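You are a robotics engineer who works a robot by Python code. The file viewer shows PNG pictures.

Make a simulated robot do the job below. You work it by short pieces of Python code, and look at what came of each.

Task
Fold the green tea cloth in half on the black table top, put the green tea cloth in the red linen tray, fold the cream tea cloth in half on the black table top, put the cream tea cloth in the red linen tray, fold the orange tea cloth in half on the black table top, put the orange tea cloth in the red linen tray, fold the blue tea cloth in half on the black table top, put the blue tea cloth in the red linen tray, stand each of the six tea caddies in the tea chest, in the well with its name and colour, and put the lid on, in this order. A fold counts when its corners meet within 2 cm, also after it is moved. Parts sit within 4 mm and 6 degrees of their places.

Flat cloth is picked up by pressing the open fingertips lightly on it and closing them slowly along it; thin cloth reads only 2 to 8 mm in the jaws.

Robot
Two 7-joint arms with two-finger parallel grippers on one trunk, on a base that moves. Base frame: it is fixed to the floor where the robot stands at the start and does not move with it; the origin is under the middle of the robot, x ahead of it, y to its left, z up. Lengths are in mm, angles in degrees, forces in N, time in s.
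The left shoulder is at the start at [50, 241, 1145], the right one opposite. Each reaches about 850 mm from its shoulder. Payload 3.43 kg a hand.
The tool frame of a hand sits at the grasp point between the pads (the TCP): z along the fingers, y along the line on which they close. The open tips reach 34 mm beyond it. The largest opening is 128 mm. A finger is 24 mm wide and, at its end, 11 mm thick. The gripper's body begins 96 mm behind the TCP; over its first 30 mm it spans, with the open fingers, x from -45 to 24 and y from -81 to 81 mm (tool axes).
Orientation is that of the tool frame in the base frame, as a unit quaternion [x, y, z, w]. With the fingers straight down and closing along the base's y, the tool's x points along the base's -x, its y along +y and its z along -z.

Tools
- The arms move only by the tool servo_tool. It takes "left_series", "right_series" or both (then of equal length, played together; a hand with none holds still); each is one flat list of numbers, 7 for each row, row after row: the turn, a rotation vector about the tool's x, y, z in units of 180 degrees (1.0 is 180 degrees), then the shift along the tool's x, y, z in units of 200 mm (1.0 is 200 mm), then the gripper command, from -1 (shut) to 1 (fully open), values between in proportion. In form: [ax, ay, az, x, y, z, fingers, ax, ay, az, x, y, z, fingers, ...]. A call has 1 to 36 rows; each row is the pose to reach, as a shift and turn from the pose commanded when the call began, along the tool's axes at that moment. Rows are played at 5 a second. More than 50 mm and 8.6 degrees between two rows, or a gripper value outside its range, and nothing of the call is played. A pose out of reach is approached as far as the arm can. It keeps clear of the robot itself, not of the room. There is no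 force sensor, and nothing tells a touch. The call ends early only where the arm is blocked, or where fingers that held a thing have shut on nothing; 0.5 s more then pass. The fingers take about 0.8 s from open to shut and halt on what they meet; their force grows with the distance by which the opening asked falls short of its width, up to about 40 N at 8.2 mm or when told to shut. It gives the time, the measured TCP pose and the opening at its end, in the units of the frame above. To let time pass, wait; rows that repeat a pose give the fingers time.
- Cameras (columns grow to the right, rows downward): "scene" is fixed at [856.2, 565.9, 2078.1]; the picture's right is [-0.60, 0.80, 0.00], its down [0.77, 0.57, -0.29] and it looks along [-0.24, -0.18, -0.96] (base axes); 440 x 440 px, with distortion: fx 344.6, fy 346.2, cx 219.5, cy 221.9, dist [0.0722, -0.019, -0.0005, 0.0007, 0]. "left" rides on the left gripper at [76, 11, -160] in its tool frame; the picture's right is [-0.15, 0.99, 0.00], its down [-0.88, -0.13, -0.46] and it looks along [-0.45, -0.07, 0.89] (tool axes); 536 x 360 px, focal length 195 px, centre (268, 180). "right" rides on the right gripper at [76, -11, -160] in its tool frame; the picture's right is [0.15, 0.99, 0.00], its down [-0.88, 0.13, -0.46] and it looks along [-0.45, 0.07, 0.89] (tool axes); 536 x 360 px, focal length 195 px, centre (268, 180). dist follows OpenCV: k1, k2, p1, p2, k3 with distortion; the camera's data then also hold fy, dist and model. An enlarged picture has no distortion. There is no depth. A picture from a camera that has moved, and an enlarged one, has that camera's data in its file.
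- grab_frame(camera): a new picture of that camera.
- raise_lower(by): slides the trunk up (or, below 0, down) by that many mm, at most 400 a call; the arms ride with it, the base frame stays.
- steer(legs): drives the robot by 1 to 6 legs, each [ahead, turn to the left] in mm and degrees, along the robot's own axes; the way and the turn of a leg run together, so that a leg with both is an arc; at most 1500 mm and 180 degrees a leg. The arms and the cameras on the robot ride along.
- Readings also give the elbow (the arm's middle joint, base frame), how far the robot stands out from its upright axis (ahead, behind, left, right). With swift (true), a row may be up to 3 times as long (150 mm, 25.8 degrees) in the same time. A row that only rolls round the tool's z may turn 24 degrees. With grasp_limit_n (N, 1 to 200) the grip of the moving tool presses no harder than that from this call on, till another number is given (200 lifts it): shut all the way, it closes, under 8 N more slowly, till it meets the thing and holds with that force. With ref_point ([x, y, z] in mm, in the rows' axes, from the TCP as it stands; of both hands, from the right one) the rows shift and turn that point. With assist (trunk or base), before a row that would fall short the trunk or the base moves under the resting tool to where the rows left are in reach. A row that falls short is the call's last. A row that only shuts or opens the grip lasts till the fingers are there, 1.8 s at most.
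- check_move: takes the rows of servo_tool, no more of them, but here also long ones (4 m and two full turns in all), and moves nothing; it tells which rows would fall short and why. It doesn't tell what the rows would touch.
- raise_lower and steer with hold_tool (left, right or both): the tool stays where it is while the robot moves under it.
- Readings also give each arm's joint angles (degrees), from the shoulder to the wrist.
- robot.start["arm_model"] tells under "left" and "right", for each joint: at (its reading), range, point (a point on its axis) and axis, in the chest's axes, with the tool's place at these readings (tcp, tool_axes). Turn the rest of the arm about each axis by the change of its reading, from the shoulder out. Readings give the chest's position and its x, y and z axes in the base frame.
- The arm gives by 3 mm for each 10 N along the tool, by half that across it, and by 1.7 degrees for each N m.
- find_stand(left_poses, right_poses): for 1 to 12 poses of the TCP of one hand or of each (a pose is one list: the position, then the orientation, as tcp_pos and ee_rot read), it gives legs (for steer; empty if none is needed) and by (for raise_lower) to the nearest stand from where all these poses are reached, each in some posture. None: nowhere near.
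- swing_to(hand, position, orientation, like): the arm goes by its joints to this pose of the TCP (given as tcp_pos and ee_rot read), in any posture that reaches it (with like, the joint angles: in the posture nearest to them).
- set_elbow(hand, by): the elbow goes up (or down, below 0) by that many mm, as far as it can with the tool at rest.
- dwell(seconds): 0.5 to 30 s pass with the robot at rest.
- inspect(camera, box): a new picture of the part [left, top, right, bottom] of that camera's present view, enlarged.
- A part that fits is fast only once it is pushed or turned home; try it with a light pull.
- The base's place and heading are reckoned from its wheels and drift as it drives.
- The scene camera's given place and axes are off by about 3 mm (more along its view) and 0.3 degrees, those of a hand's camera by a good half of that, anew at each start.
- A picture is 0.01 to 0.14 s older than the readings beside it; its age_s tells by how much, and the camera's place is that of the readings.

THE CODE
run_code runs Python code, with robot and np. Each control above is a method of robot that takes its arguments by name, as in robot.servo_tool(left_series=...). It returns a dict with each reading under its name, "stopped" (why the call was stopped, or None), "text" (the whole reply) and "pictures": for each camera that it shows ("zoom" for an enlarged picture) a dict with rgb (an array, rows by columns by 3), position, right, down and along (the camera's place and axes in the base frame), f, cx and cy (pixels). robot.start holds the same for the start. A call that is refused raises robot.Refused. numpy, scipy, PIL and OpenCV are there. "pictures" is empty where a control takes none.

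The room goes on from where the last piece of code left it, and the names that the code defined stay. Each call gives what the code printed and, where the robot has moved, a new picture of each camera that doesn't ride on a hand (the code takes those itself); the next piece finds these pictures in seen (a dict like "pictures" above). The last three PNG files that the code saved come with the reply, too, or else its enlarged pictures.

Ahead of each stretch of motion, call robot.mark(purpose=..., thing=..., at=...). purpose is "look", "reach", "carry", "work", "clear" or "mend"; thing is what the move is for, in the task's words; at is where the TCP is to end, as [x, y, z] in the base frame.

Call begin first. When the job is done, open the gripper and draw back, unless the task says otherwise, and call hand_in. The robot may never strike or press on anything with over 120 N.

Request:
begin()

```text
The code runs in /workdir/runs/start0.
clock: 0.0
left_tcp_pos: [276.0, 396.9, 1076.7]
left_ee_rot: [0.0, 1.0, 0.0, 0.001]
left_grip_width: 128.0
left_joint angles: [27.3, 118.4, -6.9, 124.1, 123.5, -93.6, 26.5]
left_elbow: [1.0, 515.0, 1283.0]
right_tcp_pos: [371.7, 28.2, 1112.5]
right_ee_rot: [0.0, 1.0, 0.001, 0.0]
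right_grip_width: 128.0
right_joint angles: [121.7, 8.0, -89.1, 88.1, -58.7, 95.8, -97.9]
right_elbow: [314.0, -264.0, 1308.0]
trunk travel left (down, up): [-316.0, 85.0]
robot x, y, heading: [0.3, -0.1, 0.1]
stands out: [420.0, 280.0, 590.0, 320.0]
chest position: [-0.0, -0.0, 1144.7]
chest axes: [[1.0, 0.0, 0.0], [0.0, 1.0, 0.0], [0.0, 0.0, 1.0]]
at 0 s; pictures: scene
```

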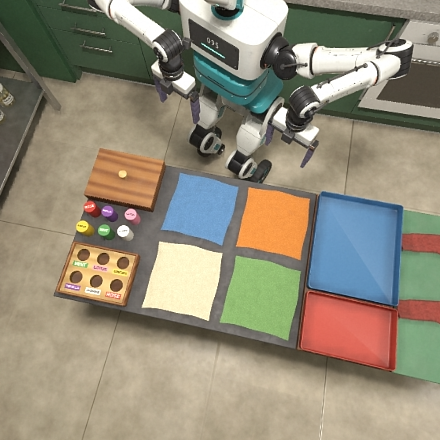

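```python
from PIL import Image
import json
print(robot.start.keys())
print(robot.start['text'])
print({k:v for k,v in robot.start['pictures']['scene'].items() if k!='rgb'})
print(robot.start['arm_model'])
L0=robot.grab_frame(camera='left'); R0=robot.grab_frame(camera='right')
print(L0['pictures'].keys())
print({k:v for k,v in L0['pictures']['left'].items() if k!='rgb'})
Image.fromarray(L0['pictures']['left']['rgb']).resize((1072,720)).save('l.png')
Image.fromarray(R0['pictures']['right']['rgb']).resize((1072,720)).save('r.png')
z=robot.inspect(camera='scene',box=[40,60,440,440])
print({k:v for k,v in z['pictures']['zoom'].items() if k!='rgb'}, z['pictures']['zoom']['rgb'].shape)
Image.fromarray(z['pictures']['zoom']['rgb']).save('z.png')
```

```text
dict_keys(['stopped', 'text', 'clock', 'left_tcp_pos', 'left_ee_rot', 'left_grip_width', 'left_joint angles', 'left_elbow', 'right_tcp_pos', 'right_ee_rot', 'right_grip_width', 'right_joint angles', 'right_elbow', 'trunk travel left (down, up)', 'robot x, y, heading', 'stands out', 'chest position', 'chest axes', 'pictures', 'arm_model'])
clock: 0.0
left_tcp_pos: [276.0, 396.9, 1076.7]
left_ee_rot: [0.0, 1.0, 0.0, 0.001]
left_grip_width: 128.0
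left_joint angles: [27.3, 118.4, -6.9, 124.1, 123.5, -93.6, 26.5]
left_elbow: [1.0, 515.0, 1283.0]
right_tcp_pos: [371.7, 28.2, 1112.5]
right_ee_rot: [0.0, 1.0, 0.001, 0.0]
right_grip_width: 128.0
right_joint angles: [121.7, 8.0, -89.1, 88.1, -58.7, 95.8, -97.9]
right_elbow: [314.0, -264.0, 1308.0]
trunk travel left (down, up): [-316.0, 85.0]
robot x, y, heading: [0.3, -0.1, 0.1]
stands out: [420.0, 280.0, 590.0, 320.0]
chest position: [-0.0, -0.0, 1144.7]
chest axes: [[1.0, 0.0, 0.0], [0.0, 1.0, 0.0], [0.0, 0.0, 1.0]]
{'position': array([ 856.2,  565.9, 2078.1]), 'right': array([-0.5977,  0.8017,  0.    ]), 'down': array([ 0.7662,  0.5712, -0.2943]), 'along': array([-0.236 , -0.1759, -0.9557]), 'f': 344.6, 'cx': 219.5, 'cy': 221.9, 'fy': 346.2, 'dist': array([ 0.0722, -0.019 , -0.0005,  0.0007,  0.    ]), 'model': 'radial', 'age_s': 0.057}
{'left': {'at': [27.34, 118.36, -6.95, 124.06, 123.51, -93.57, 26.53], 'range': [[-66.0, 170.0], [-23.0, 147.0], [-147.0, 147.0], [2.0, 144.0], [-164.0, 164.0], [-115.0, 115.0], [-172.0, 172.0]], 'point': [[50.0, 176.8, 0.0], [50.0, 241.2, 0.0], [29.7, 323.0, 39.2], [1.0, 515.1, 138.0], [93.5, 487.6, 155.1], [275.7, 396.7, 168.0], [275.8, 396.8, 113.0]], 'axis': [[0.0, -1.0, 0.0], [0.8883, 0.0, 0.4593], [0.2182, -0.8799, -0.422], [0.2938, 0.4716, -0.8314], [-0.8932, 0.4452, -0.0631], [-0.446, -0.895, -0.0012], [-0.0013, -0.0007, 1.0]], 'slides': [False, False, False, False, False, False, False], 'tcp': [276.0, 396.9, -68.0], 'tool_axes': [[-1.0, -0.0007, -0.0013], [-0.0007, 1.0, 0.0007], [0.0013, 0.0007, -1.0]]}, 'right': {'at': [121.66, 7.96, -89.15, 88.15, -58.74, 95.78, -97.9], 'range': [[-66.0, 170.0], [-23.0, 147.0], [-147.0, 147.0], [2.0, 144.0], [-164.0, 164.0], [-115.0, 115.0], [-172.0, 172.0]], 'point': [[50.0, -176.7, 0.0],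 [50.0, -241.1, 0.0], [128.4, -254.0, 48.3], [313.5, -264.3, 162.9], [343.5, -173.1, 183.0], [371.5, 27.9, 203.8], [371.5, 28.0, 148.8]], 'axis': [[0.0, -1.0, 0.0], [0.5249, 0.0, -0.8511], [0.8429, -0.1385, 0.5199], [-0.5266, -0.0147, 0.85], [0.1373, 0.9853, 0.1021], [-0.9904, 0.1381, -0.0006], [0.0008, 0.0014, -1.0]], 'slides': [False, False, False, False, False, False, False], 'tcp': [371.7, 28.2, -32.2], 'tool_axes': [[-1.0, 0.0006, -0.0008], [0.0006, 1.0, 0.0014], [0.0008, 0.0014, -1.0]]}}
dict_keys(['left'])
{'position': array([ 199.3,  408.2, 1235.6]), 'right': array([1.471e-01, 9.891e-01, 6.000e-04]), 'down': array([ 0.8798, -0.1311,  0.4569]), 'along': array([ 0.452 , -0.0667, -0.8896]), 'f': 194.6, 'cx': 268.0, 'cy': 180.0, 'age_s': 0.043}
{'position': array([ 856.2,  565.9, 2078.1]), 'right': array([-0.5977,  0.8017,  0.    ]), 'down': array([ 0.7662,  0.5712, -0.2943]), 'along': array([-0.236 , -0.1759, -0.9557]), 'f': 387.6, 'cx': 198.4, 'cy': 196.9, 'age_s': 0.057} (440, 440, 3)
at 0 s; pictures: l.png, r.png, z.png
```

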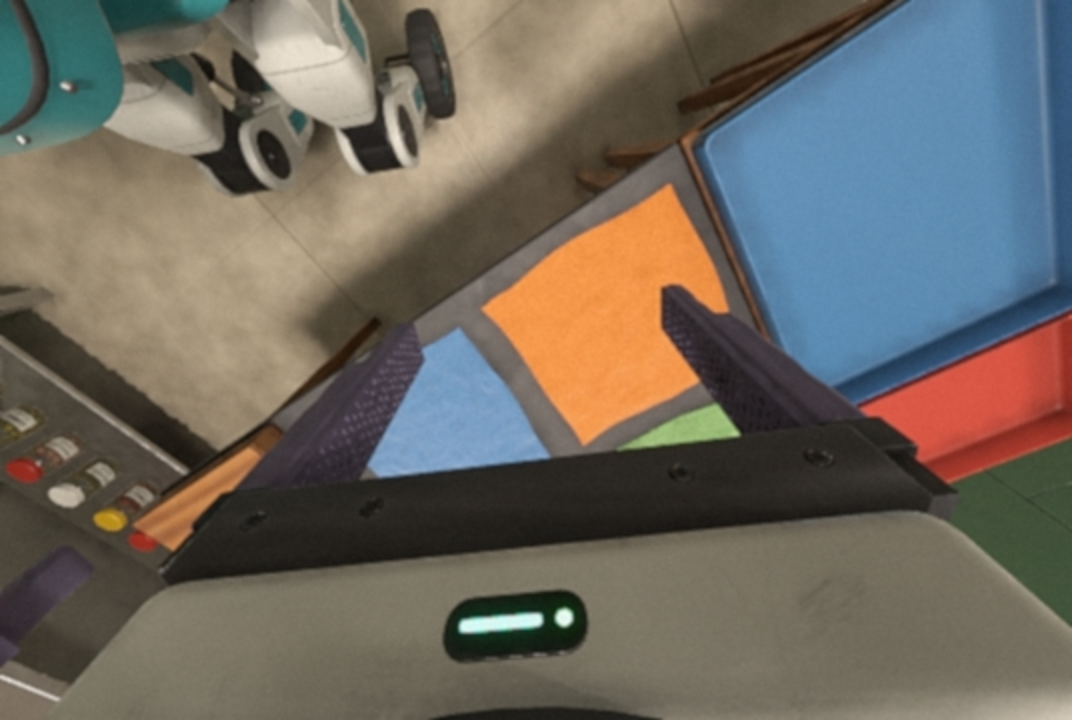

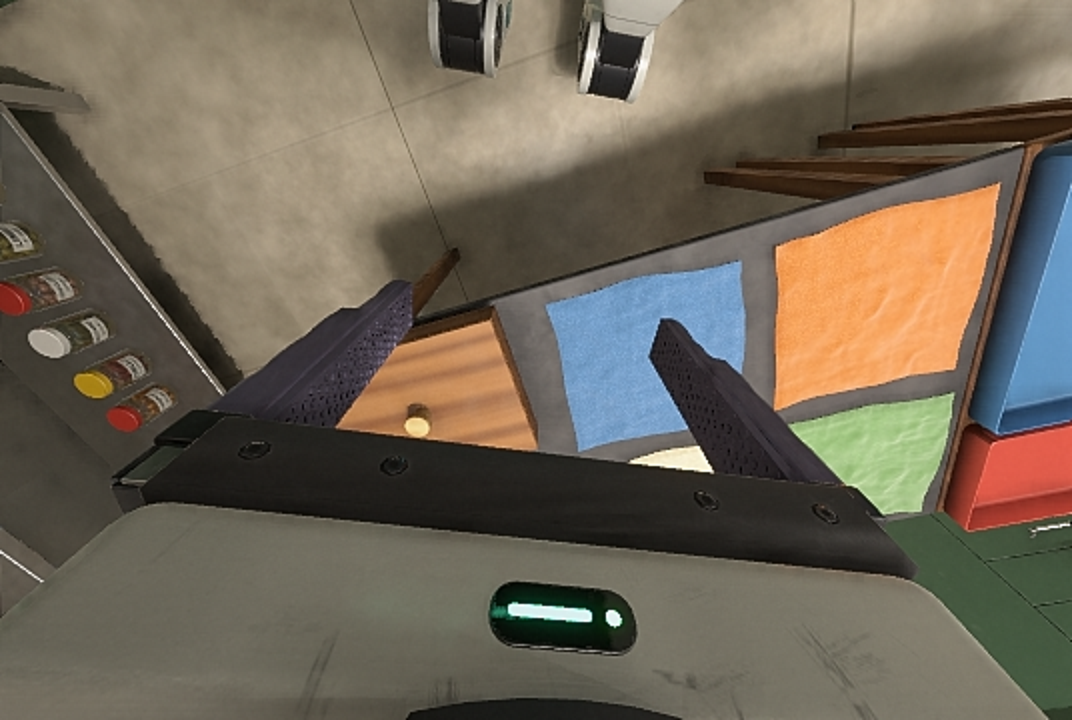

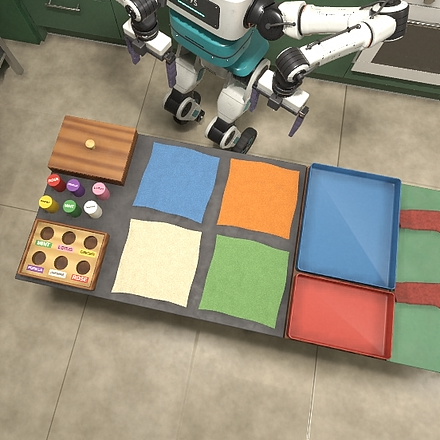

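```python
import cv2
from scipy.spatial.transform import Rotation as Rot
def ray(p,u,v):
    x=(u-p['cx'])/p['f']; y=(v-p['cy'])/p.get('fy',p['f'])
    if p.get('dist') is not None and np.any(p['dist']):
        K=np.array([[p['f'],0,p['cx']],[0,p.get('fy',p['f']),p['cy']],[0,0,1.]])
        x,y=cv2.undistortPoints(np.array([[[u,v]]],float),K,np.array(p['dist'],float))[0,0]
    d=np.array(p['along'])+x*np.array(p['right'])+y*np.array(p['down'])
    return np.array(p['position'],float), d/np.linalg.norm(d)
def onz(p,u,v,z):
    o,d=ray(p,u,v); return o+d*(z-o[2])/d[2]
def proj(p,P):
    q=np.array(P,float)-p['position']; zz=q@p['along']; x=q@p['right']/zz; y=q@p['down']/zz
    if p.get('dist') is not None and np.any(p['dist']):
        k1,k2,p1,p2,k3=p['dist']; r2=x*x+y*y; s=1+k1*r2+k2*r2*r2+k3*r2**3
        x,y=x*s+2*p1*x*y+p2*(r2+2*x*x), y*s+p1*(r2+2*y*y)+2*p2*x*y
    return np.array([p['cx']+p['f']*x,p['cy']+p.get('fy',p['f'])*y])
def tri(obs):
    A=np.zeros((3,3));b=np.zeros(3);rs=[ray(*o) for o in obs]
    for o,d in rs:
        M=np.eye(3)-np.outer(d,d);A+=M;b+=M@o
    P=np.linalg.solve(A,b)
    return P,[float(np.linalg.norm(np.cross(P-o,d))) for o,d in rs]
def zoom(cam,box,name=None,scale=2):
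    z=robot.inspect(camera=cam,box=[int(b) for b in box])['pictures']['zoom']
    if name: save(z,name,scale)
    return z
def save(p,name,scale=2):
    im=Image.fromarray(p['rgb']); im.resize((int(im.width*scale),int(im.height*scale)),Image.BICUBIC).save(name)
np.set_printoptions(precision=1,suppress=True)
zA=zoom('scene',[50,140,180,320],'a.png')
zB=zoom('scene',[135,160,325,350],'b.png')
zC=zoom('scene',[280,180,440,390],'c.png')
for z in (zA,zB,zC): print(z['rgb'].shape,z['f'],z['cx'],z['cy'])
```

```text
(440, 440, 3) 851.2 474.7 200.2
(440, 440, 3) 802.8 195.9 144.3
(440, 440, 3) 735.5 -21.1 88.6
at 0 s; pictures: a.png, b.png, c.png
```

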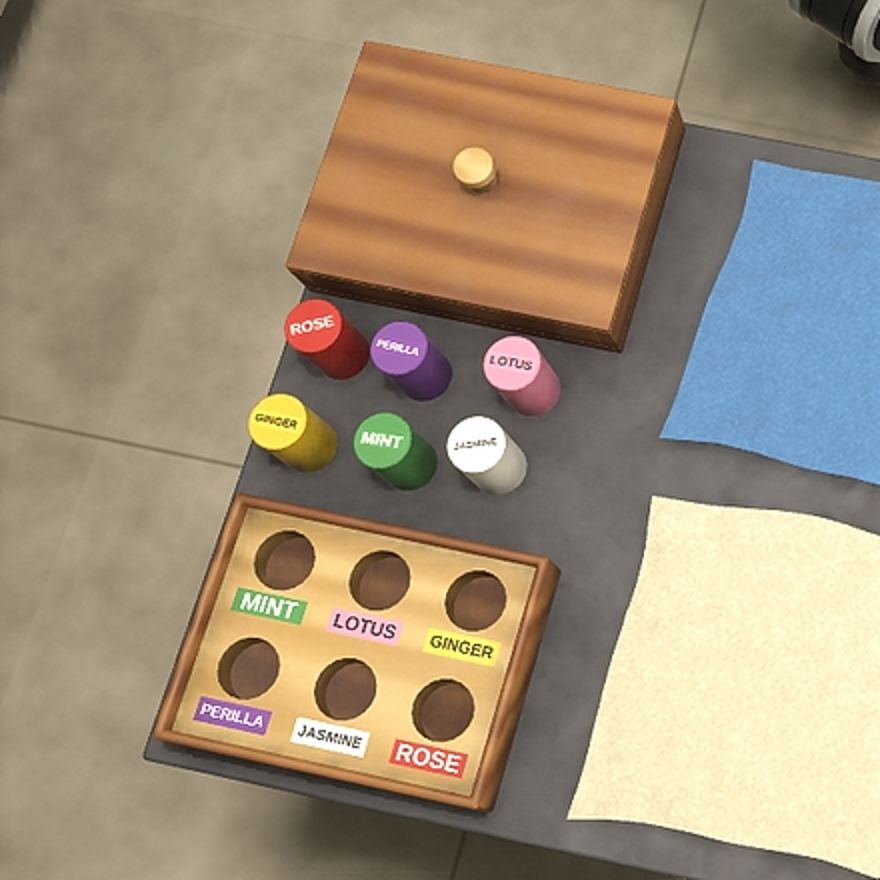

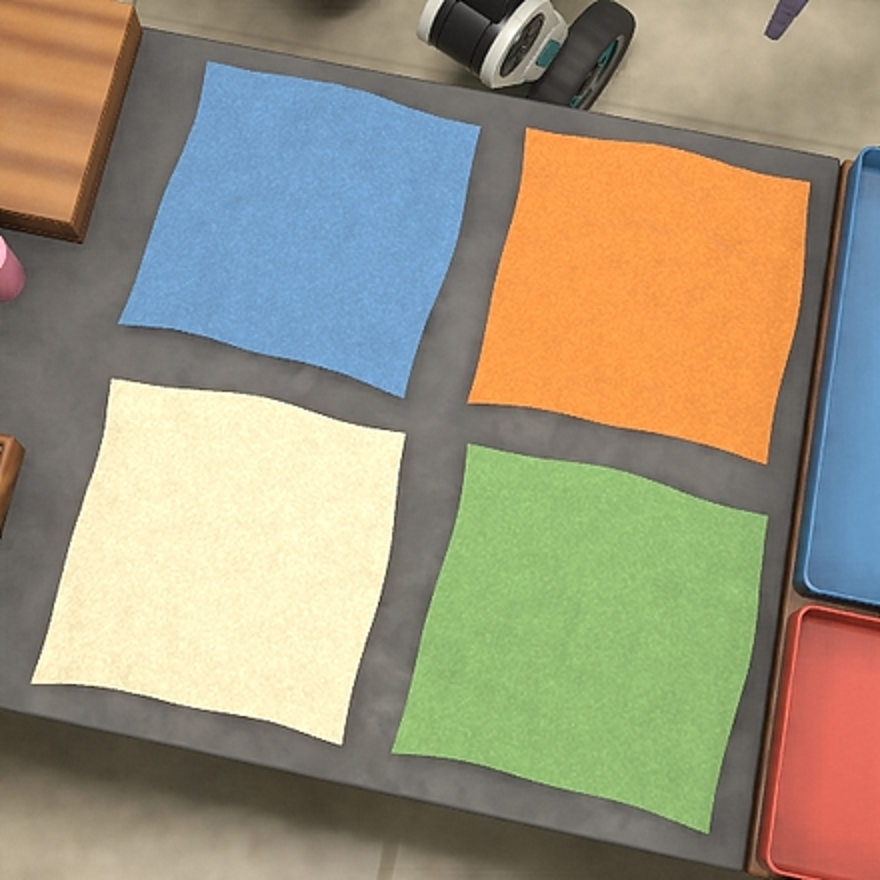

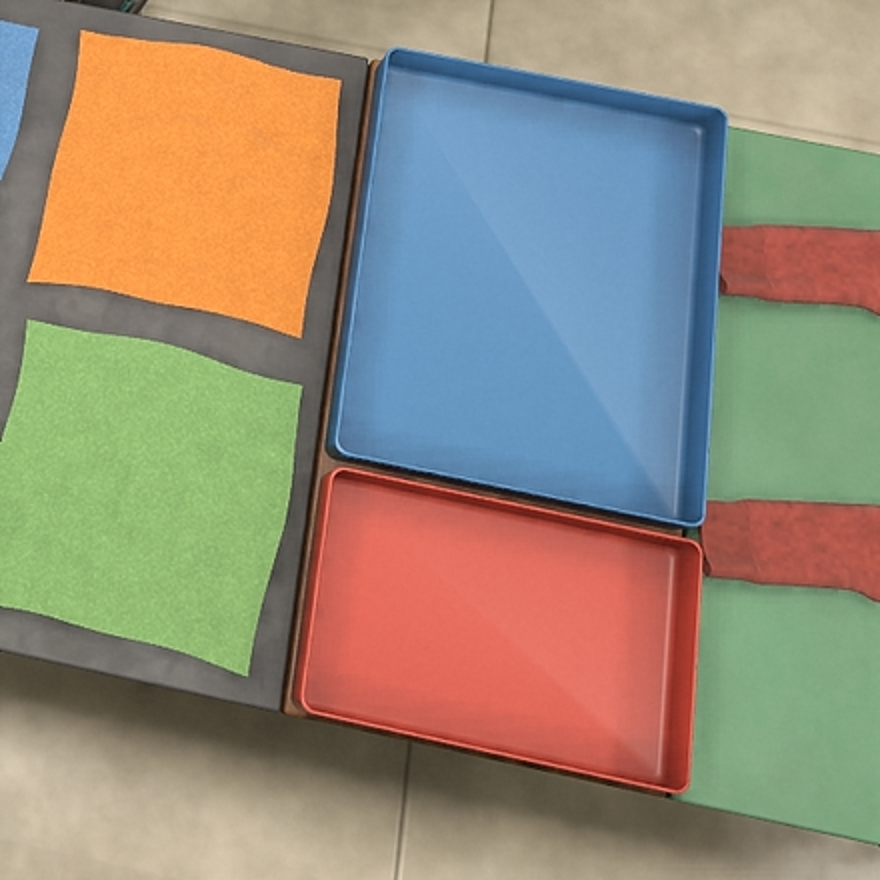

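```python
pl=L0['pictures']['left']; pr=R0['pictures']['right']
def h(p,u,v,s=2): return (p,(u+.5)/s-.5,(v+.5)/s-.5)
for n,obs in dict(oTL=[h(zB,527,128),h(pl,483,309),h(pr,776,246)],oTR=[h(zB,810,182),h(pl,670,184),h(pr,999,183)],oBL=[h(zB,468,403),h(pl,585,444),h(pr,775,411)],oBR=[h(zB,766,464),h(pr,955,369)],
  bTL=[h(zB,207,62),h(pr,546,303)],bTR=[h(zB,481,128),h(pr,741,261),h(pl,459,328)],bBL=[h(zB,119,323),h(pr,579,451)],gTR=[h(zB,768,516),h(pr,954,393),h(pl,718,404)],knob=[h(zA,474,166),h(pr,417,424)],lidc=[h(zA,677,99),h(pr,491,319)]).items():
    print(n,*tri(obs))
```

```text
oTL [347.6 325.7 779.5] [7.456587331933795, 6.829552539688709, 2.3439757782665342]
oTR [241.1 553.7 773.4] [4.865171342861097, 5.701253551848845, 1.0192526652645515]
oBL [579.1 429.5 777.7] [6.849291508021657, 5.021133384133919, 2.134285577153909]
oBR [473.2 661.1 774. ] [2.2053100141422135, 2.205310014142228]
bTL [462.3  58.9 761.9] [4.830334932477276, 4.830334932477295]
bTR [370.3 291.3 776.8] [8.989891741396187, 1.6114792655539152, 7.837033367570012]
bBL [699.3 152.4 773. ] [6.792926070383076, 6.792926070383007]
gTR [515.9 651.1 792.1] [34.021136180258004, 13.298840602351621, 42.50454184130248]
knob [622.9 -86.9 848.7] [8.675287699861792, 8.675287699861803]
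lidc [473.5  -7.4 816.6] [7.148660722813056, 7.148660722813105]
at 0 s; pictures: none, as the robot has not moved
```

```python
zD=zoom('scene',[140,0,340,200],'a.png')
zLb=zoom('left',[0,0,260,175],'b.png')
zRb=zoom('right',[180,0,536,200],'c.png')
print(zLb['rgb'].shape,zRb['rgb'].shape)
```

```text
(360, 536, 3) (360, 536, 3)
at 0 s; pictures: a.png, b.png, c.png
```

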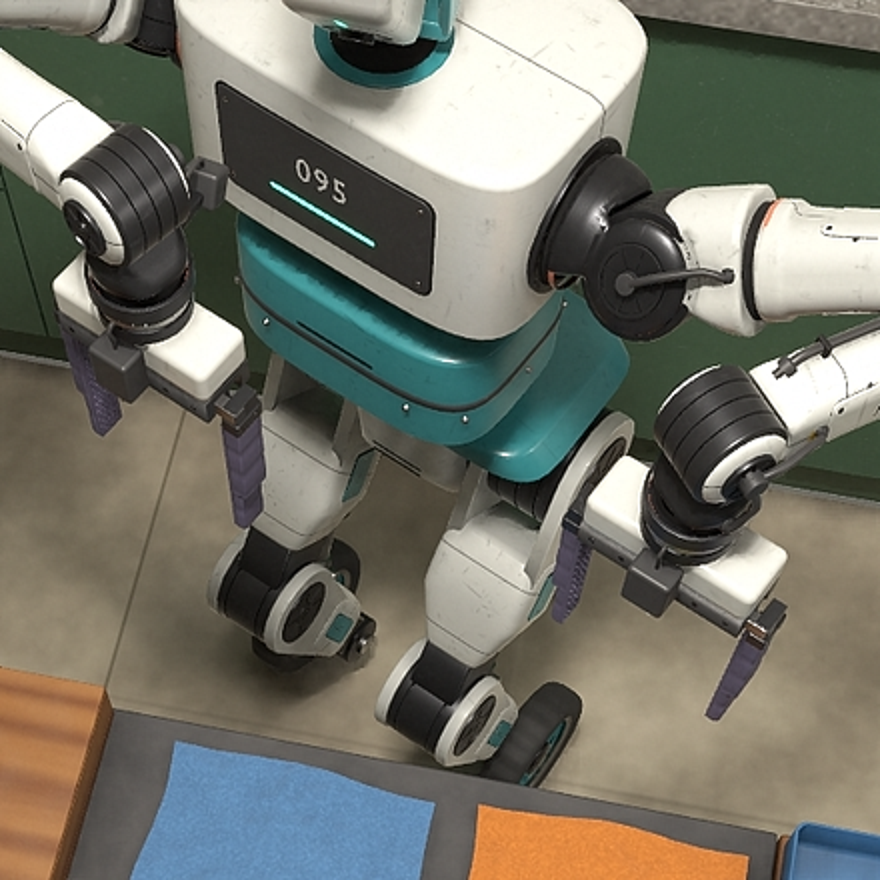

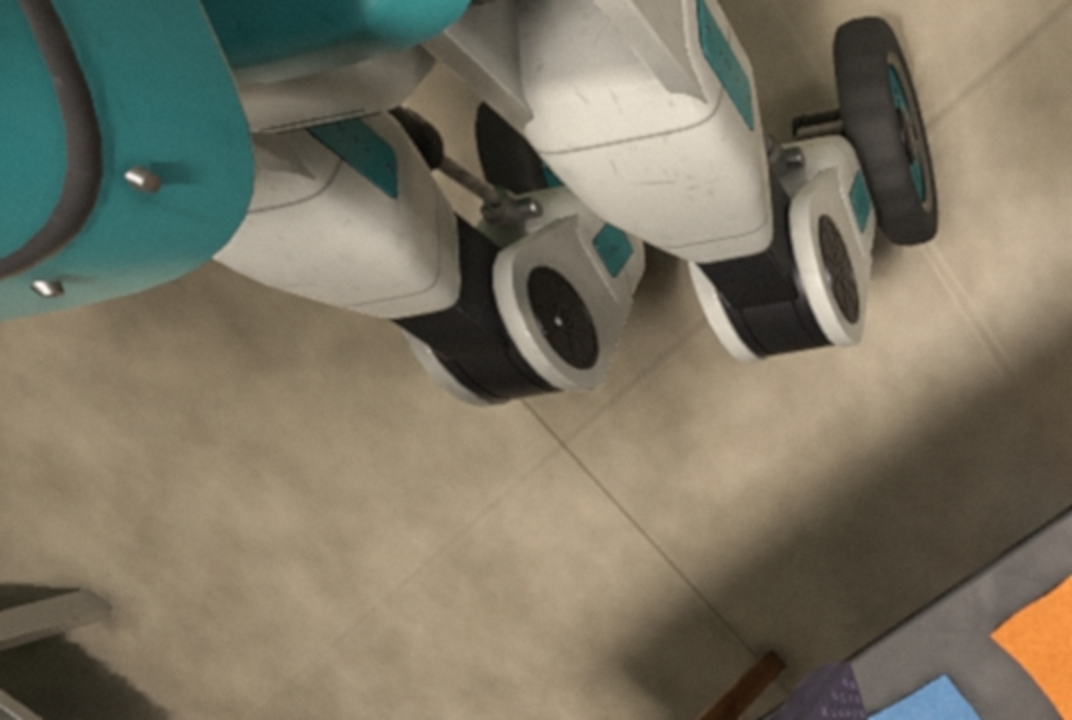

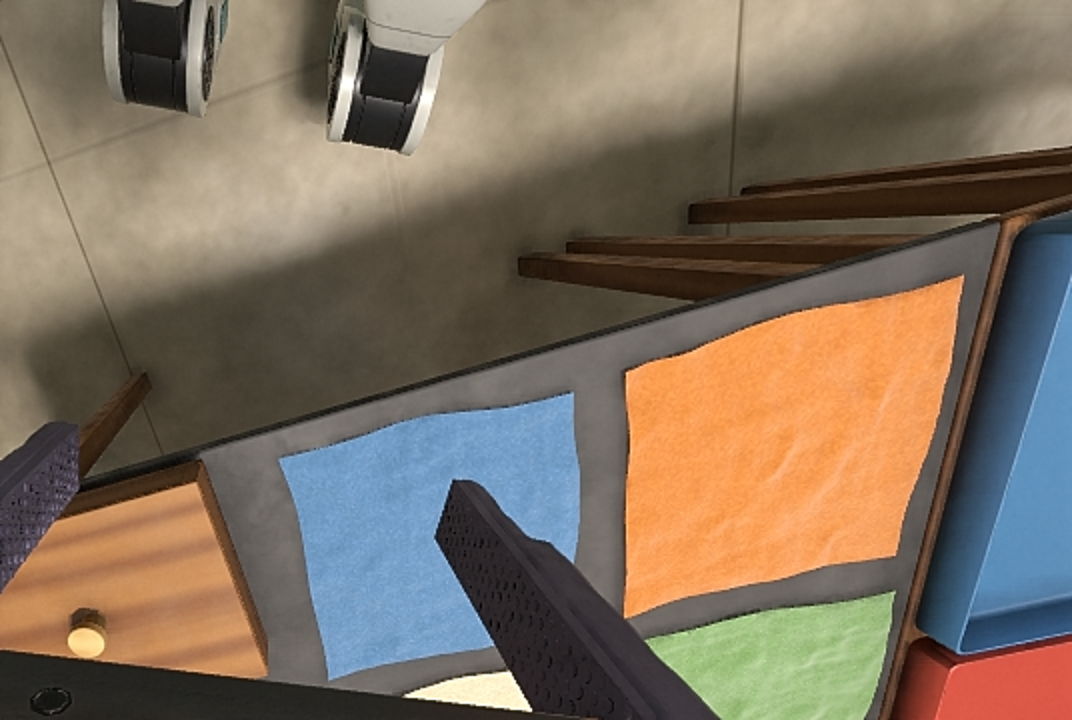

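```python
for n,obs in dict(bolt_side=[h(zD,465,419),h(zLb,142,180)],bolt_front=[h(zD,406,407),h(zLb,46,288)],
   kneeL=[h(zD,473,730),h(zLb,840,268)],kneeR_in=[h(zD,302,612),h(zLb,559,321)],
   thighL=[h(zD,437,540),h(zLb,530,124)]).items():
    print(n,*tri(obs))
TH=np.radians(25)
def uv(P): 
    P=np.array(P,float); return np.array([P[0]*np.cos(TH)+P[1]*np.sin(TH),-P[0]*np.sin(TH)+P[1]*np.cos(TH),P[2]])
def xy(Q):
    Q=np.array(Q,float); return np.array([Q[0]*np.cos(TH)-Q[1]*np.sin(TH),Q[0]*np.sin(TH)+Q[1]*np.cos(TH),Q[2]])
def oz(p,u,v,z,s=2): return onz(*h(p,u,v,s),z)
for n,(u,v) in dict(leg1=(520,266),leg2=(568,246),leg3=(690,213),leg4=(742,190),legR=(145,378)).items(): print(n,uv(oz(zRb,u,v,0)))
print('edge',[uv(oz(zRb,u,v,775)) for u,v in [(205,458),(600,340),(997,222)]])
print('edge scene',[uv(oz(zB,u,v,775)) for u,v in [(145,28),(838,159),(745,870),(0,712)]],uv(oz(zA,145,756,775)))
for n,pts in dict(blue=[(207,62),(481,128),(119,323),(405,397)],orange=[(527,128),(810,182),(468,403),(766,464)],cream=[(111,379),(406,433),(31,683),(342,745)],green=[(468,444),(768,516),(392,752),(709,833)]).items():
    print(n,[uv(oz(zB,u,v,777)) for u,v in pts])
print('tray rim',[uv(oz(zC,u,v,815)) for u,v in [(330,465),(705,540),(297,711),(688,795)]])
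print('chest',[uv(oz(zA,u,v,810)) for u,v in [(238,494),(558,558),(153,741),(490,812)]])
print('lid',[uv(oz(zA,u,v,835)) for u,v in [(365,42),(677,99),(287,267),(611,332)]])
print('wheel',oz(zLb,905,240,100),oz(zLb,865,20,100))
```

```text
bolt_side [124.5 143.7 954.8] [5.086096536334935, 5.086096536335174]
bolt_front [144.5  95.2 953.8] [5.041196072687825, 5.041196072687904]
kneeL [116.6 190.  389.8] [10.71480309281705, 10.714803092817116]
kneeR_in [127.2 -56.3 433.7] [10.792355780063398, 10.792355780063293]
thighL [ 34.8  69.7 592.8] [10.459435079946697, 10.459435079946788]
leg1 [460.1 357.9   0. ]
leg2 [451.2 450.5   0. ]
leg3 [460.5 675.3  -0. ]
leg4 [449.  767.2   0. ]
legR [ 449.4 -428.9    0. ]
edge [array([ 423.4, -209.9,  775. ]), array([421. , 129.7, 775. ]), array([419.5, 416.3, 775. ])]
edge scene [array([ 427.8, -196.4,  775. ]), array([427.3, 425.7, 775. ]), array([1022.2,  427.8,  775. ]), array([1025. , -161.6,  775. ])] [1018.9 -466.8  775. ]
blue [array([ 449.8, -133.8,  777. ]), array([462.6, 115.9, 777. ]), array([ 698.7, -149.6,  777. ]), array([712.4,  99.1, 777. ])]
orange [array([454.4, 155.3, 777. ]), array([454.4, 404.2, 777. ]), array([706.8, 151.4, 777. ]), array([707.6, 400.4, 777. ])]
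cream [array([ 747.1, -143.9,  777. ]), array([742.1, 106.1, 777. ]), array([ 998.7, -143.2,  777. ]), array([994.9, 106.8, 777. ])]
green [array([740.8, 157.9, 777. ]), array([749.7, 407.8, 777. ]), array([992.1, 146.1, 777. ]), array([1001.3,  396.5,  777. ])]
tray rim [array([819.8, 432.3, 815. ]), array([817.7, 747. , 815. ]), array([1020.3,  431.7,  815. ]), array([1019.6,  744.9,  815. ])]
chest [array([ 816.5, -447.3,  810. ]), array([ 814.9, -193.7,  810. ]), array([1007.3, -448.1,  810. ]), array([1006. , -191.6,  810. ])]
lid [array([ 436.7, -456.8,  835. ]), array([ 435. , -194.3,  835. ]), array([ 638.1, -457.1,  835. ]), array([ 638.8, -194.7,  835. ])]
wheel [ 69.  186.7 100. ] [-135.8  196.4  100. ]
at 0 s; pictures: none, as the robot has not moved
```

```python
from scipy.optimize import least_squares
AM=robot.start['arm_model']
def fk(side,q,allp=False):
    m=AM[side]; R=np.eye(3); t=np.zeros(3); pts=[]
    for i in range(7):
        a=np.array(m['axis'][i]); a=a/np.linalg.norm(a); p=np.array(m['point'][i])
        pts.append(R@p+t)
        Ri=Rot.from_rotvec(a*np.radians(q[i]-m['at'][i])).as_matrix()
        t=R@(p-Ri@p)+t; R=R@Ri
    P=R@np.array(m['tcp'])+t; Rt=R@np.array(m['tool_axes']).T
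    return (P,Rt,pts) if allp else (P,Rt)
for s in ('left','right'):
    q=list(AM[s]['at'])
    for j4 in (2,10,20,30,40,50):
        q[3]=j4; P,Rt,pts=fk(s,q,True); print(s,j4,np.linalg.norm(pts[5]-pts[1]).round(1),end='; ')
    print()
z1=zoom('scene',[215,75,305,165],'a.png')
z2=zoom('left',[90,0,250,107],'b.png')
z3=zoom('right',[190,0,350,107],'c.png')
print('counter',uv(onz(seen['scene'] if 'seen' in globals() and 'scene' in seen else robot.start['pictures']['scene'],330,117,0)), uv(onz(robot.start['pictures']['scene'],58,108,0)))
```

```text
left 2 610.5; left 10 611.1; left 20 607.6; left 30 599.5; left 40 586.8; left 50 569.7; 
right 2 610.6; right 10 611.2; right 20 607.7; right 30 599.6; right 40 586.9; right 50 569.8; 
counter [-498.4  610.8    0. ] [ -183.5 -1229.8     0. ]
at 0 s; pictures: a.png, b.png, c.png
```

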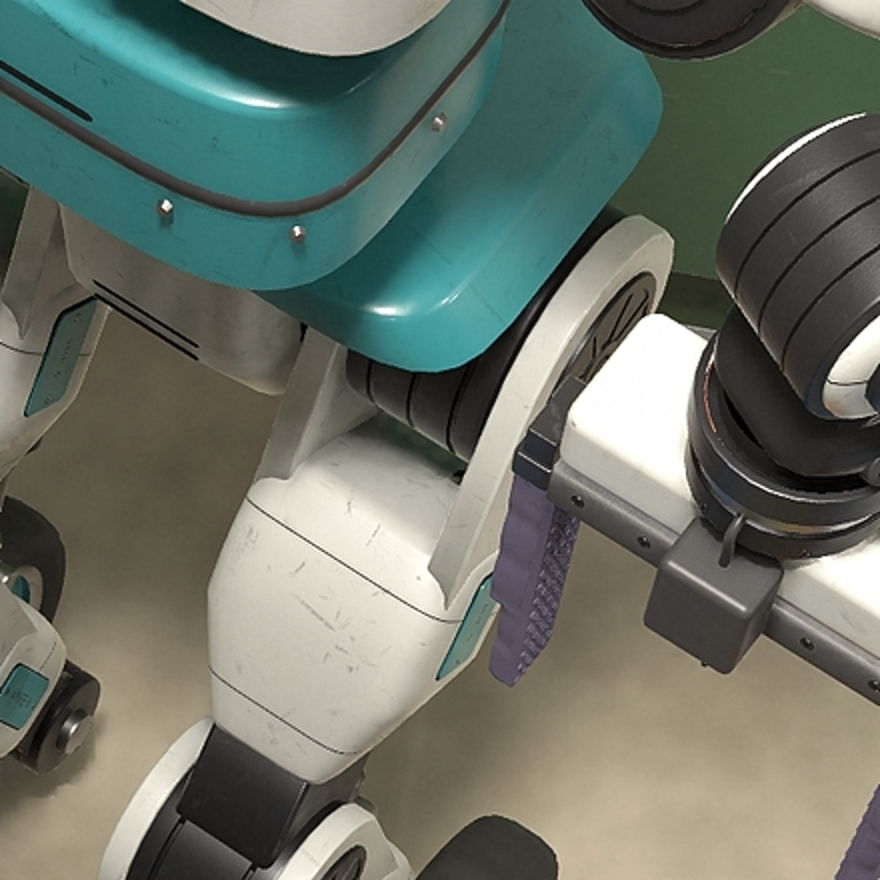

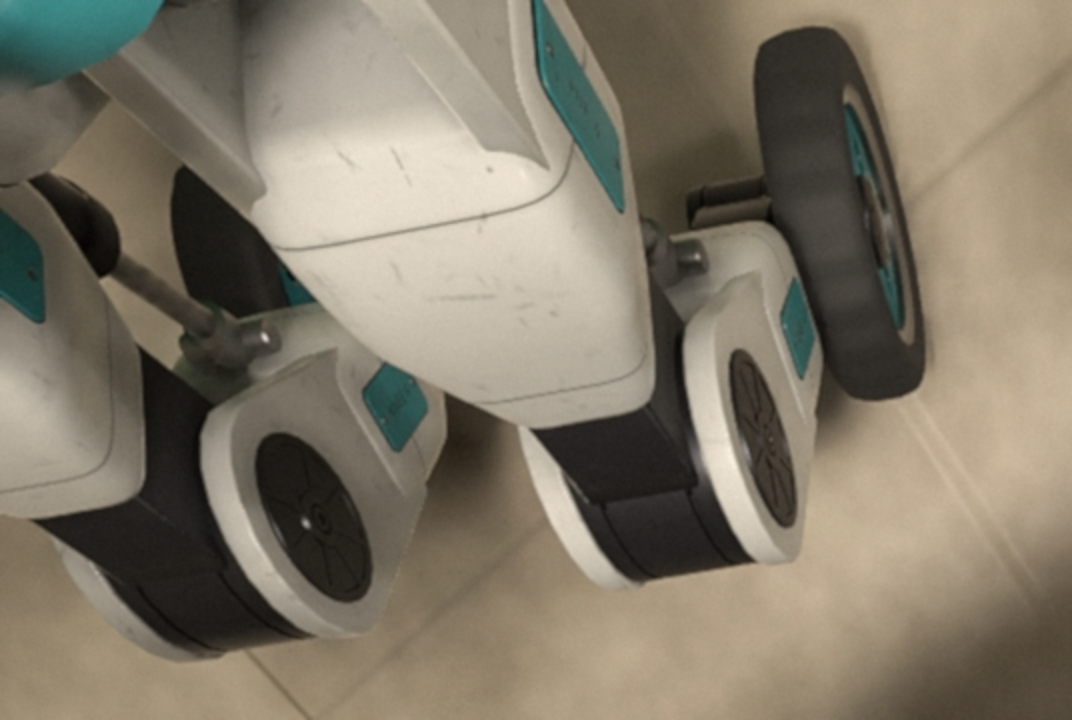

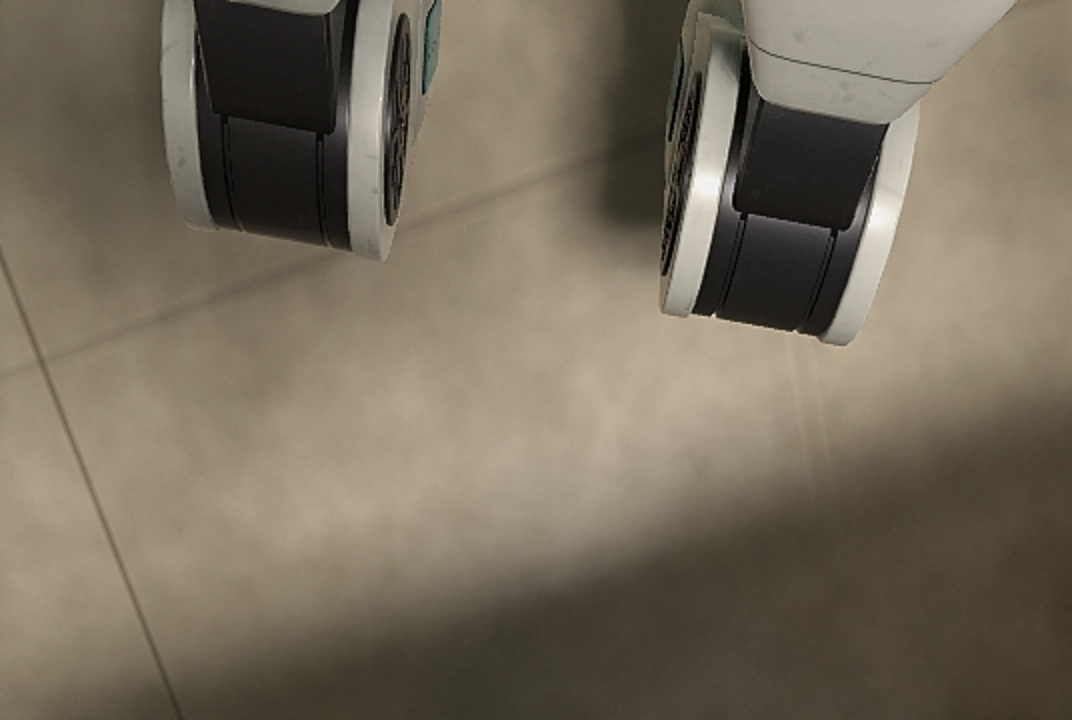

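```python
for n,obs in dict(plate_out=[h(z1,446,606),h(z2,545,168)],plate_in=[h(z1,266,478),h(z2,264,195)],knee=[h(z1,270,867),h(z2,697,485),h(z3,852,230)],knee_in=[h(z1,178,812),h(z2,590,502),h(z3,737,210)],
   teal=[h(z1,440,680),h(z2,622,212)],pelvis=[h(z1,420,370),h(z2,110,60)]).items():
    print(n,*tri(obs))
print('knee front', [oz(z3,u,v,420) for u,v in [(845,345),(670,316),(380,260),(190,230)]])
def Rtool(yaw,tilt):
    # yaw in the table frame; tilt>0: fingers point away from the robot
    R0=np.diag([-1.,1,-1])
    return Rot.from_euler('z',np.degrees(TH)+yaw,degrees=True).as_matrix()@Rot.from_euler('y',-tilt,degrees=True).as_matrix()@R0
def wristdist(side,stand,tip,yaw,tilt,zc=1145):
    R=Rtool(yaw,tilt); W=uv(xy(tip)-R[:,2]*270)
    a=np.radians(stand[2]); s=241 if side=='left' else -241
    S=np.array([stand[0]+50*np.cos(a)-s*np.sin(a),stand[1]+50*np.sin(a)+s*np.cos(a),zc])
    return round(float(np.linalg.norm(W-S)))
for st in [(260,170,4),(270,160,5),(260,170,18)]:
  for tilt in (20,25,30,35,40):
    print(st,tilt,'green',wristdist('right',st,(983,172,777),0,tilt),wristdist('left',st,(990,372,777),0,tilt))
for st in [(260,170,-8),(270,160,-8),(260,170,4)]:
  for tilt in (25,30,35,40,45):
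    print(st,tilt,'cream',wristdist('right',st,(988,-118,777),0,tilt),wristdist('left',st,(985,82,777),0,tilt))
for st in [(260,170,18),(260,170,21)]:
  for tilt in (40,45,50,55,60):
    print(st,tilt,'tray',wristdist('right',st,(975,489,890),0,tilt),wristdist('left',st,(975,689,890),0,tilt),wristdist('right',st,(875,489,785),0,tilt),wristdist('left',st,(875,689,785),0,tilt))
```

```text
plate_out [ 49.6 200.4 637.9] [8.550273443481053, 8.550273443481018]
plate_in [ 42.   91.8 635.6] [6.734950646788049, 6.734950646787976]
knee [135.7 165.5 456.3] [11.957492512610504, 9.660589054259814, 3.044355606114089]
knee_in [135.6 106.4 452.8] [12.253314871687987, 9.655562626454401, 3.2695331389480358]
teal [ 51.9 205.3 576.9] [9.660380582493724, 9.660380582493833]
pelvis [ 69.3 177.5 835.9] [9.260186355080805, 9.260186355080767]
knee front [array([177.4, 178.8, 420. ]), array([178.2,  81.2, 420. ]), array([176.1, -77.2, 420. ]), array([ 177.7, -178.1,  420. ])]
(260, 170, 4) 20 green 623 617
(260, 170, 4) 25 green 605 597
(260, 170, 4) 30 green 589 579
(260, 170, 4) 35 green 575 563
(260, 170, 4) 40 green 562 549
(270, 160, 5) 20 green 614 611
(270, 160, 5) 25 green 596 591
(270, 160, 5) 30 green 580 573
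(270, 160, 5) 35 green 566 557
(270, 160, 5) 40 green 554 543
(260, 170, 18) 20 green 564 676
(260, 170, 18) 25 green 547 656
(260, 170, 18) 30 green 531 638
(260, 170, 18) 35 green 517 621
(260, 170, 18) 40 green 505 607
(260, 170, -8) 25 cream 612 629
(260, 170, -8) 30 cream 594 614
(260, 170, -8) 35 cream 578 601
(260, 170, -8) 40 cream 564 590
(260, 170, -8) 45 cream 552 581
(270, 160, -8) 25 cream 602 616
(270, 160, -8) 30 cream 584 601
(270, 160, -8) 35 cream 567 587
(270, 160, -8) 40 cream 553 576
(270, 160, -8) 45 cream 542 567
(260, 170, 4) 25 cream 563 678
(260, 170, 4) 30 cream 546 662
(260, 170, 4) 35 cream 530 648
(260, 170, 4) 40 cream 516 636
(260, 170, 4) 45 cream 505 627
(260, 170, 18) 40 tray 680 633 640 564
(260, 170, 18) 45 tray 671 619 635 554
(260, 170, 18) 50 tray 663 607 633 547
(260, 170, 18) 55 tray 657 597 632 543
(260, 170, 18) 60 tray 654 590 634 541
(260, 170, 21) 40 tray 668 645 629 575
(260, 170, 21) 45 tray 659 631 625 566
(260, 170, 21) 50 tray 651 619 622 558
(260, 170, 21) 55 tray 646 609 622 553
(260, 170, 21) 60 tray 642 602 624 551
at 0 s; pictures: none, as the robot has not moved
```

```python
from scipy.spatial.transform import Slerp
from scipy.interpolate import PchipInterpolator
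S={}   # state: commanded TCP pose (base frame) and grip of each hand
last=robot.start
def meas(side,r=None):
    r=r or last
    return np.array(r[side+'_tcp_pos'],float),Rot.from_quat(r[side+'_ee_rot']).as_matrix()
def sync(sides=('left','right')):
    for s in sides:
        P,R=meas(s); S.setdefault(s,{'g':128.}); S[s]['P']=P; S[s]['R']=R
sync()
TIP=34.
def tipuv(side,cmd=False):
    P,R=(S[side]['P'],S[side]['R']) if cmd else meas(side)
    return uv(P+R[:,2]*TIP)
def yt(R):
    Rr=Rot.from_euler('z',-np.degrees(TH),degrees=True).as_matrix()@R@np.diag([-1.,1,-1])
    e=Rot.from_matrix(Rr).as_euler('ZYX',degrees=True); return np.array([e[0],-e[1],e[2]])
def Rtool(yaw,tilt,roll=0):
    return Rot.from_euler('ZYX',[np.degrees(TH)+yaw,-tilt,roll],degrees=True).as_matrix()@np.diag([-1.,1,-1])
def cur(side):
    return np.r_[tipuv(side,True),yt(S[side]['R']),S[side]['g']]
def W(tip,yaw=0,tilt=0,g=None,roll=0): return np.r_[np.array(tip,float),yaw,tilt,roll,np.nan if g is None else g]
def path(side,wps,ns,lin=False):
    """waypoints [u,v,z of the fingertips, yaw, tilt, roll, opening]; ns rows to each"""
    K=[cur(side)]
    for w in wps:
        w=np.array(w,float).copy(); w[np.isnan(w)]=K[-1][np.isnan(w)]; K.append(w)
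    K=np.array(K); t=np.r_[0,np.cumsum(ns)]; tt=np.arange(1,t[-1]+1)
    if lin or len(K)==2: return np.array([np.interp(tt,t,K[:,i]) for i in range(7)]).T
    return PchipInterpolator(t,K)(tt)
def rows(side,pp):
    P0,R0=S[side]['P'],S[side]['R']; out=[]; Pp,Rp=P0,R0; mx=[0,0]
    for w in pp:
        R=Rtool(*w[3:6]); P=xy(w[:3])-R[:,2]*TIP
        out+=list(Rot.from_matrix(R0.T@R).as_rotvec()/np.pi)+list(R0.T@(P-P0)/200)+[float(np.clip(w[6]/64-1,-1,1))]
        mx=[max(mx[0],np.linalg.norm(P-Pp)),max(mx[1],np.degrees(Rot.from_matrix(Rp.T@R).magnitude()))]; Pp,Rp=P,R
    return [float(x) for x in out],(P,R,float(w[6])),mx
def rep():
    for s in ('left','right'):
        print(s,'tip',tipuv(s),'cmd',tipuv(s,True),'ytr',yt(meas(s)[1]),'grip',last[s+'_grip_width'],'q',last[s+'_joint angles'])
    x,y,hd=last['robot x, y, heading']; print('base',uv([x,y,0])[:2],round(hd-np.degrees(TH),1),'chest z',last['chest position'][2],'t',last['clock'],'stopped',last['stopped'])
def go(L=None,R=None,check=False,quiet=False,**kw):
    global last
    a={};fin={}
    for s,pp in (('left',L),('right',R)):
        if pp is not None:
            a[s+'_series'],fin[s],mx=rows(s,pp)
            if check or mx[0]>50 or mx[1]>8.6: print(s,len(pp),'rows, max step',np.round(mx,1))
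    if check:
        print(robot.check_move(**a)['text']); return
    last=robot.servo_tool(**a,**kw)
    for s in fin: S[s]['P'],S[s]['R'],S[s]['g']=fin[s]
    if last['stopped'] or 'short' in last['text']: print(last['text'])
    if not quiet: rep()
    return last
def tcp_of(w): return [float(x) for x in xy(w[:3])-Rtool(*w[3:6])[:,2]*TIP]
# ready poses: given for the future stand, brought back to the present one
def back(w,frm,to):
    a=np.radians(to[2]-frm[2]); d=np.array(w[:2])-frm[:2]; w=np.array(w,float)
    w[:2]=np.array(to[:2])+[d[0]*np.cos(a)-d[1]*np.sin(a),d[0]*np.sin(a)+d[1]*np.cos(a)]; w[3]+=to[2]-frm[2]; return w
st=np.array([270,140,7.]); s0=np.array([0,0,-24.9])
wl=back(W((900,385,930),0,25,60),st,s0); wr=back(W((900,160,930),0,25,60),st,s0)
print(cur('left'),wl,cur('right'),wr)
pL=path('left',[wl],[11]); pR=path('right',[wr],[11])
go(pL,pR,check=True)
```

```text
[ 417.9  243.  1042.7  -25.     0.1    0.   128. ] [ 664.3 -124.9  930.   -31.9   25.     0.    60. ] [ 348.8 -131.5 1078.5  -25.    -0.     0.1  128. ] [ 545.4 -315.9  930.   -31.9   25.     0.    60. ]
left 11 rows, max step [40.5  2.3]
right 11 rows, max step [27.2  2.4]
left hand would fall short: row 11 (row 11: joint 1, 2 at its end (1 is at the shoulder); short by 36.0 mm and 2.0 degrees; another posture of the arm reaches the last pose; with assist the robot looks for a place from which the rows are in reach)
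at 0 s; pictures: scene
```

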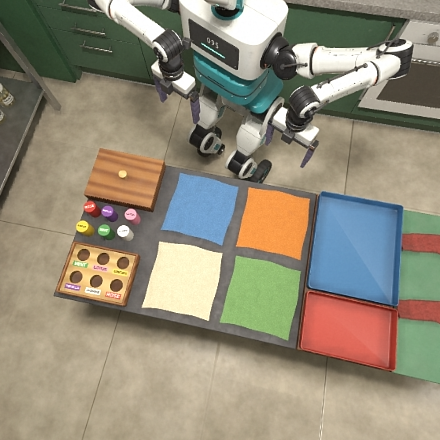

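```python
def to_chest(w,stand,zc=1144.7):
    R=Rtool(*w[3:6]); P=xy(w[:3])-R[:,2]*TIP
    Rb=Rot.from_euler('z',stand[2]+np.degrees(TH),degrees=True).as_matrix()
    return Rb.T@(P-xy([stand[0],stand[1],zc])),Rb.T@R
def ik(side,w,stand,q0,reg=0.02,zc=1144.7):
    P,R=to_chest(w,stand,zc); lo,hi=np.array(AM[side]['range']).T; q0=np.clip(np.array(q0,float),lo+.1,hi-.1)
    def f(q):
        p,r=fk(side,q); return np.r_[p-P,Rot.from_matrix(R.T@r).as_rotvec()*300,reg*(q-q0)]
    r=least_squares(f,q0,bounds=(lo,hi)); return r.x,np.linalg.norm(r.fun[:6]),fk(side,r.x,True)[2][3]
rng=np.random.default_rng(0)
for side,w in (('left',wl),('right',wr)):
    lo,hi=np.array(AM[side]['range']).T; sols=[]
    print(side,'from now',*ik(side,w,s0,AM[side]['at']))
    for k in range(25):
        q,e,el=ik(side,w,s0,rng.uniform(lo,hi)*0.8)
        if e<1: sols.append((np.abs(q-AM[side]['at']).max(),q,el))
    for d,q,el in sorted(sols,key=lambda s:s[0]): print('  ',round(d),q,el)
```

```text
left from now [-66.  147.   59.3  86.3  93.3 -53.9  45.7] 25.60633364444901 [300.2 395.6 100.2]
   95 [ 69.   23.4 -48.9  78.8  48.1 -94.6  31.1] [325.9 350.3 -91.8]
   95 [ 68.6  23.  -48.1  78.8  47.5 -95.   30.8] [325.9 348.7 -93.8]
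   96 [ 67.7  22.3 -46.3  78.8  46.  -95.9  30. ] [325.7 345.3 -98.1]
   97 [ 102.1   30.8 -103.7   78.9   84.6  -65.9   43.7] [321.2 383.1  53.1]
   115 [  56.2    3.5  -15.8   78.8   14.6 -107.4   10.1] [ 318.   254.6 -156.3]
   116 [  55.8    2.2  -14.2   78.8   12.6 -107.7    8.8] [ 317.4  248.3 -157.9]
   123 [  54.7   -4.7   -5.4   78.8    1.6 -108.6    1.2] [ 313.4  213.8 -162.3]
   126 [  54.5   -7.2   -2.3   78.8   -2.2 -108.6   -1.5] [ 311.9  201.8 -162.3]
   150 [  56.8  -23.    18.5   78.8  -26.8 -104.4  -18.2] [ 301.2  125.9 -141.7]
   215 [ 105.8   29.8 -109.7   78.9  -91.4   62.5 -136.1] [319.7 379.   69.1]
   220 [ 100.9   31.  -101.8   78.9  -96.6   67.  -136.4] [321.6 384.   48.1]
   228 [  92.9   31.7  -89.1   78.9 -104.5   73.9 -137.8] [324.  386.8  14.3]
   237 [  83.6   30.5  -74.1   78.9 -113.9   81.8 -140.6] [325.8 381.7 -25.6]
right from now [ 107.2   11.7 -110.7   75.8  -93.5   69.3 -107.2] 0.0043629903244606855 [ 345.7 -286.    83.9]
   34 [ 107.6   11.6 -111.5   75.8  -92.9   68.8 -107.2] [ 345.2 -285.1   86.1]
   171 [ 107.4   11.6 -111.2   75.9   86.9  -69.    72.8] [ 345.4 -285.4   85.2]
   171 [ 101.6   13.4 -102.    75.9   79.4  -75.1   72. ] [ 350.7 -293.7   57.4]
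   177 [ 95.4  14.1 -92.5  75.9  71.9 -81.2  70.4] [ 354.2 -297.4   27.7]
   177 [ 95.3  14.1 -92.4  75.9  71.8 -81.3  70.4] [ 354.3 -297.4   27.4]
   185 [ 86.7  13.5 -79.4  75.8  61.3 -89.2  67. ] [ 355.7 -294.6  -13.7]
   191 [ 79.7  11.5 -68.4  75.8  51.8 -95.3  62.9] [ 353.8 -284.9  -47.9]
   193 [ 77.9  10.8 -65.6  75.8  49.3 -96.8  61.7] [ 352.8 -281.4  -56.4]
   204 [  53.1  -23.    -8.3   75.8  -19.6 -108.4   19.1] [ 289.2 -117.4 -154.8]
   204 [  53.1  -23.    -8.3   75.8  -19.6 -108.4   19.1] [ 289.2 -117.4 -154.8]
   204 [  53.1  -23.    -8.3   75.8  -19.6 -108.4   19.1] [ 289.2 -117.4 -154.8]
   204 [  53.3  -22.    -9.5   75.8  -18.  -108.7   20.1] [ 291.1 -121.8 -155.3]
   206 [  58.4   -7.6  -28.5   75.8    7.5 -110.2   36.7] [ 319.9 -190.7 -145.3]
   206 [  55.5  -14.   -19.9   75.8   -4.2 -110.4   29.1] [ 307.3 -159.8 -154. ]
   206 [  57.   -10.3  -24.7   75.8    2.4 -110.4   33.4] [ 314.5 -177.3 -150. ]
   219 [  53.1  -23.    -8.3   75.8  160.4  108.4 -160.9] [ 289.2 -117.4 -154.8]
at 0 s; pictures: none, as the robot has not moved
```

```python
robot.mark(purpose='reach',thing='green tea cloth',at=tcp_of(wr))
go(R=path('right',[wr],[7]),quiet=True)
robot.mark(purpose='reach',thing='green tea cloth',at=tcp_of(wl))
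last=robot.swing_to(hand='left',position=tcp_of(wl),orientation=[float(x) for x in Rot.from_matrix(Rtool(*wl[3:6])).as_quat()],like=[102,31,-104,79,85,-66,44])
sync(); rep(); print(last['text'])
```

```text
left tip [ 664.5 -124.9  929.7] cmd [ 664.5 -124.9  929.7] ytr [-31.9  25.    0. ] grip 128.0 q [99.7, 31.4, -100.0, 79.0, 82.1, -68.0, 43.5]
right tip [ 545.4 -316.1  930.4] cmd [ 545.4 -316.1  930.4] ytr [-32.   25.1  -0.1] grip 59.6 q [105.7, 12.0, -108.5, 75.7, -95.5, 70.9, -107.2]
base [ 0.2 -0.2] -24.9 chest z 1145.2 t 5.4 stopped None
clock: 5.4
left_tcp_pos: [640.8, 169.4, 960.5]
left_ee_rot: [0.059, 0.975, -0.013, 0.216]
left_grip_width: 128.0
left_joint angles: [99.7, 31.4, -100.0, 79.0, 82.1, -68.0, 43.5]
left_elbow: [322.0, 386.0, 1188.0]
right_tcp_pos: [613.6, -54.2, 961.2]
right_ee_rot: [0.06, 0.974, -0.014, 0.217]
right_grip_width: 59.6
right_joint angles: [105.7, 12.0, -108.5, 75.7, -95.5, 70.9, -107.2]
right_elbow: [347.0, -287.0, 1222.0]
trunk travel left (down, up): [-316.0, 85.0]
robot x, y, heading: [0.3, -0.1, 0.1]
stands out: [670.0, 280.0, 450.0, 360.0]
chest position: [-0.0, 0.1, 1145.2]
chest axes: [[1.0, 0.0, 0.0], [0.0, 1.0, -0.0001], [0.0, 0.0001, 1.0]]
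at 5 s; pictures: scene
```

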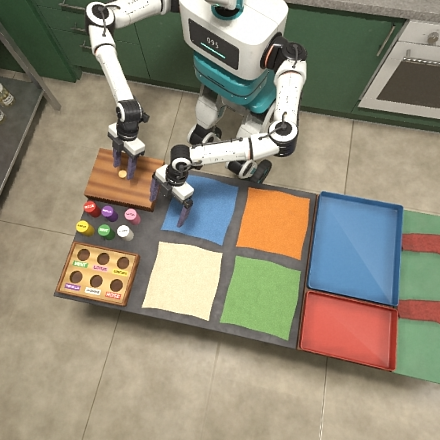

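```python
def snap(cam):
    r=robot.grab_frame(camera=cam); p=r['pictures'][cam]; 
    if cam!='scene': p['tool']=meas(cam,r)
    p['cam']=cam; return p
def zoom(cam,box,name=None,scale=2):
    r=robot.inspect(camera=cam,box=[int(b) for b in box]); z=r['pictures']['zoom']; z['cam']=cam
    if cam!='scene': z['tool']=meas(cam,r)
    if name: save(z,name,scale)
    return z
for p,s in ((pl,'left'),(zLb,'left'),(z2,'left'),(pr,'right'),(zRb,'right'),(z3,'right')): p['cam']=s; p['tool']=meas(s,robot.start)
for p in (zA,zB,zC,zD,z1): p['cam']='scene'
pl1=snap('left'); pr1=snap('right'); save(pl1,'a.png'); save(pr1,'b.png')
zF=zoom('scene',[100,135,210,245],'c.png')
T1={s:meas(s) for s in ('left','right')}
```

```text
Traceback (most recent call last):
  File "code11", line 13, in <module>
    pl1=snap('left'); pr1=snap('right'); save(pl1,'a.png'); save(pr1,'b.png')
  File "code11", line 4, in snap
    if cam!='scene': p['tool']=meas(cam,r)
                               ~~~~^^^^^^^
  File "code8", line 8, in meas
    return np.array(r[side+'_tcp_pos'],float),Rot.from_quat(r[side+'_ee_rot']).as_matrix()
                    ~^^^^^^^^^^^^^^^^^
KeyError: 'left_tcp_pos'
at 5 s; pictures: none, as the robot has not moved
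```

```python
def snap(cam,name=None,scale=2):
    p=robot.grab_frame(camera=cam)['pictures'][cam]; p['cam']=cam
    if cam!='scene': p['tool']=meas(cam)
    if name: save(p,name,scale)
    return p
def zoom(cam,box,name=None,scale=2):
    z=robot.inspect(camera=cam,box=[int(b) for b in box])['pictures']['zoom']; z['cam']=cam
    if cam!='scene': z['tool']=meas(cam)
    if name: save(z,name,scale)
    return z
pl1=snap('left','a.png'); pr1=snap('right','b.png')
zF=zoom('scene',[100,135,210,245],'c.png')
T1={s:meas(s) for s in ('left','right')}
print(last['left_tcp_pos'],last['left_ee_rot'],repr(pl1['position']),list(pl1['along']))
```

```text
[640.8, 169.4, 960.5] [0.059, 0.975, -0.013, 0.216] array([ 506.2,  197.3, 1072.5]) [np.float64(0.7711), np.float64(-0.162), np.float64(-0.6158)]
at 5 s; pictures: a.png, b.png, c.png
```

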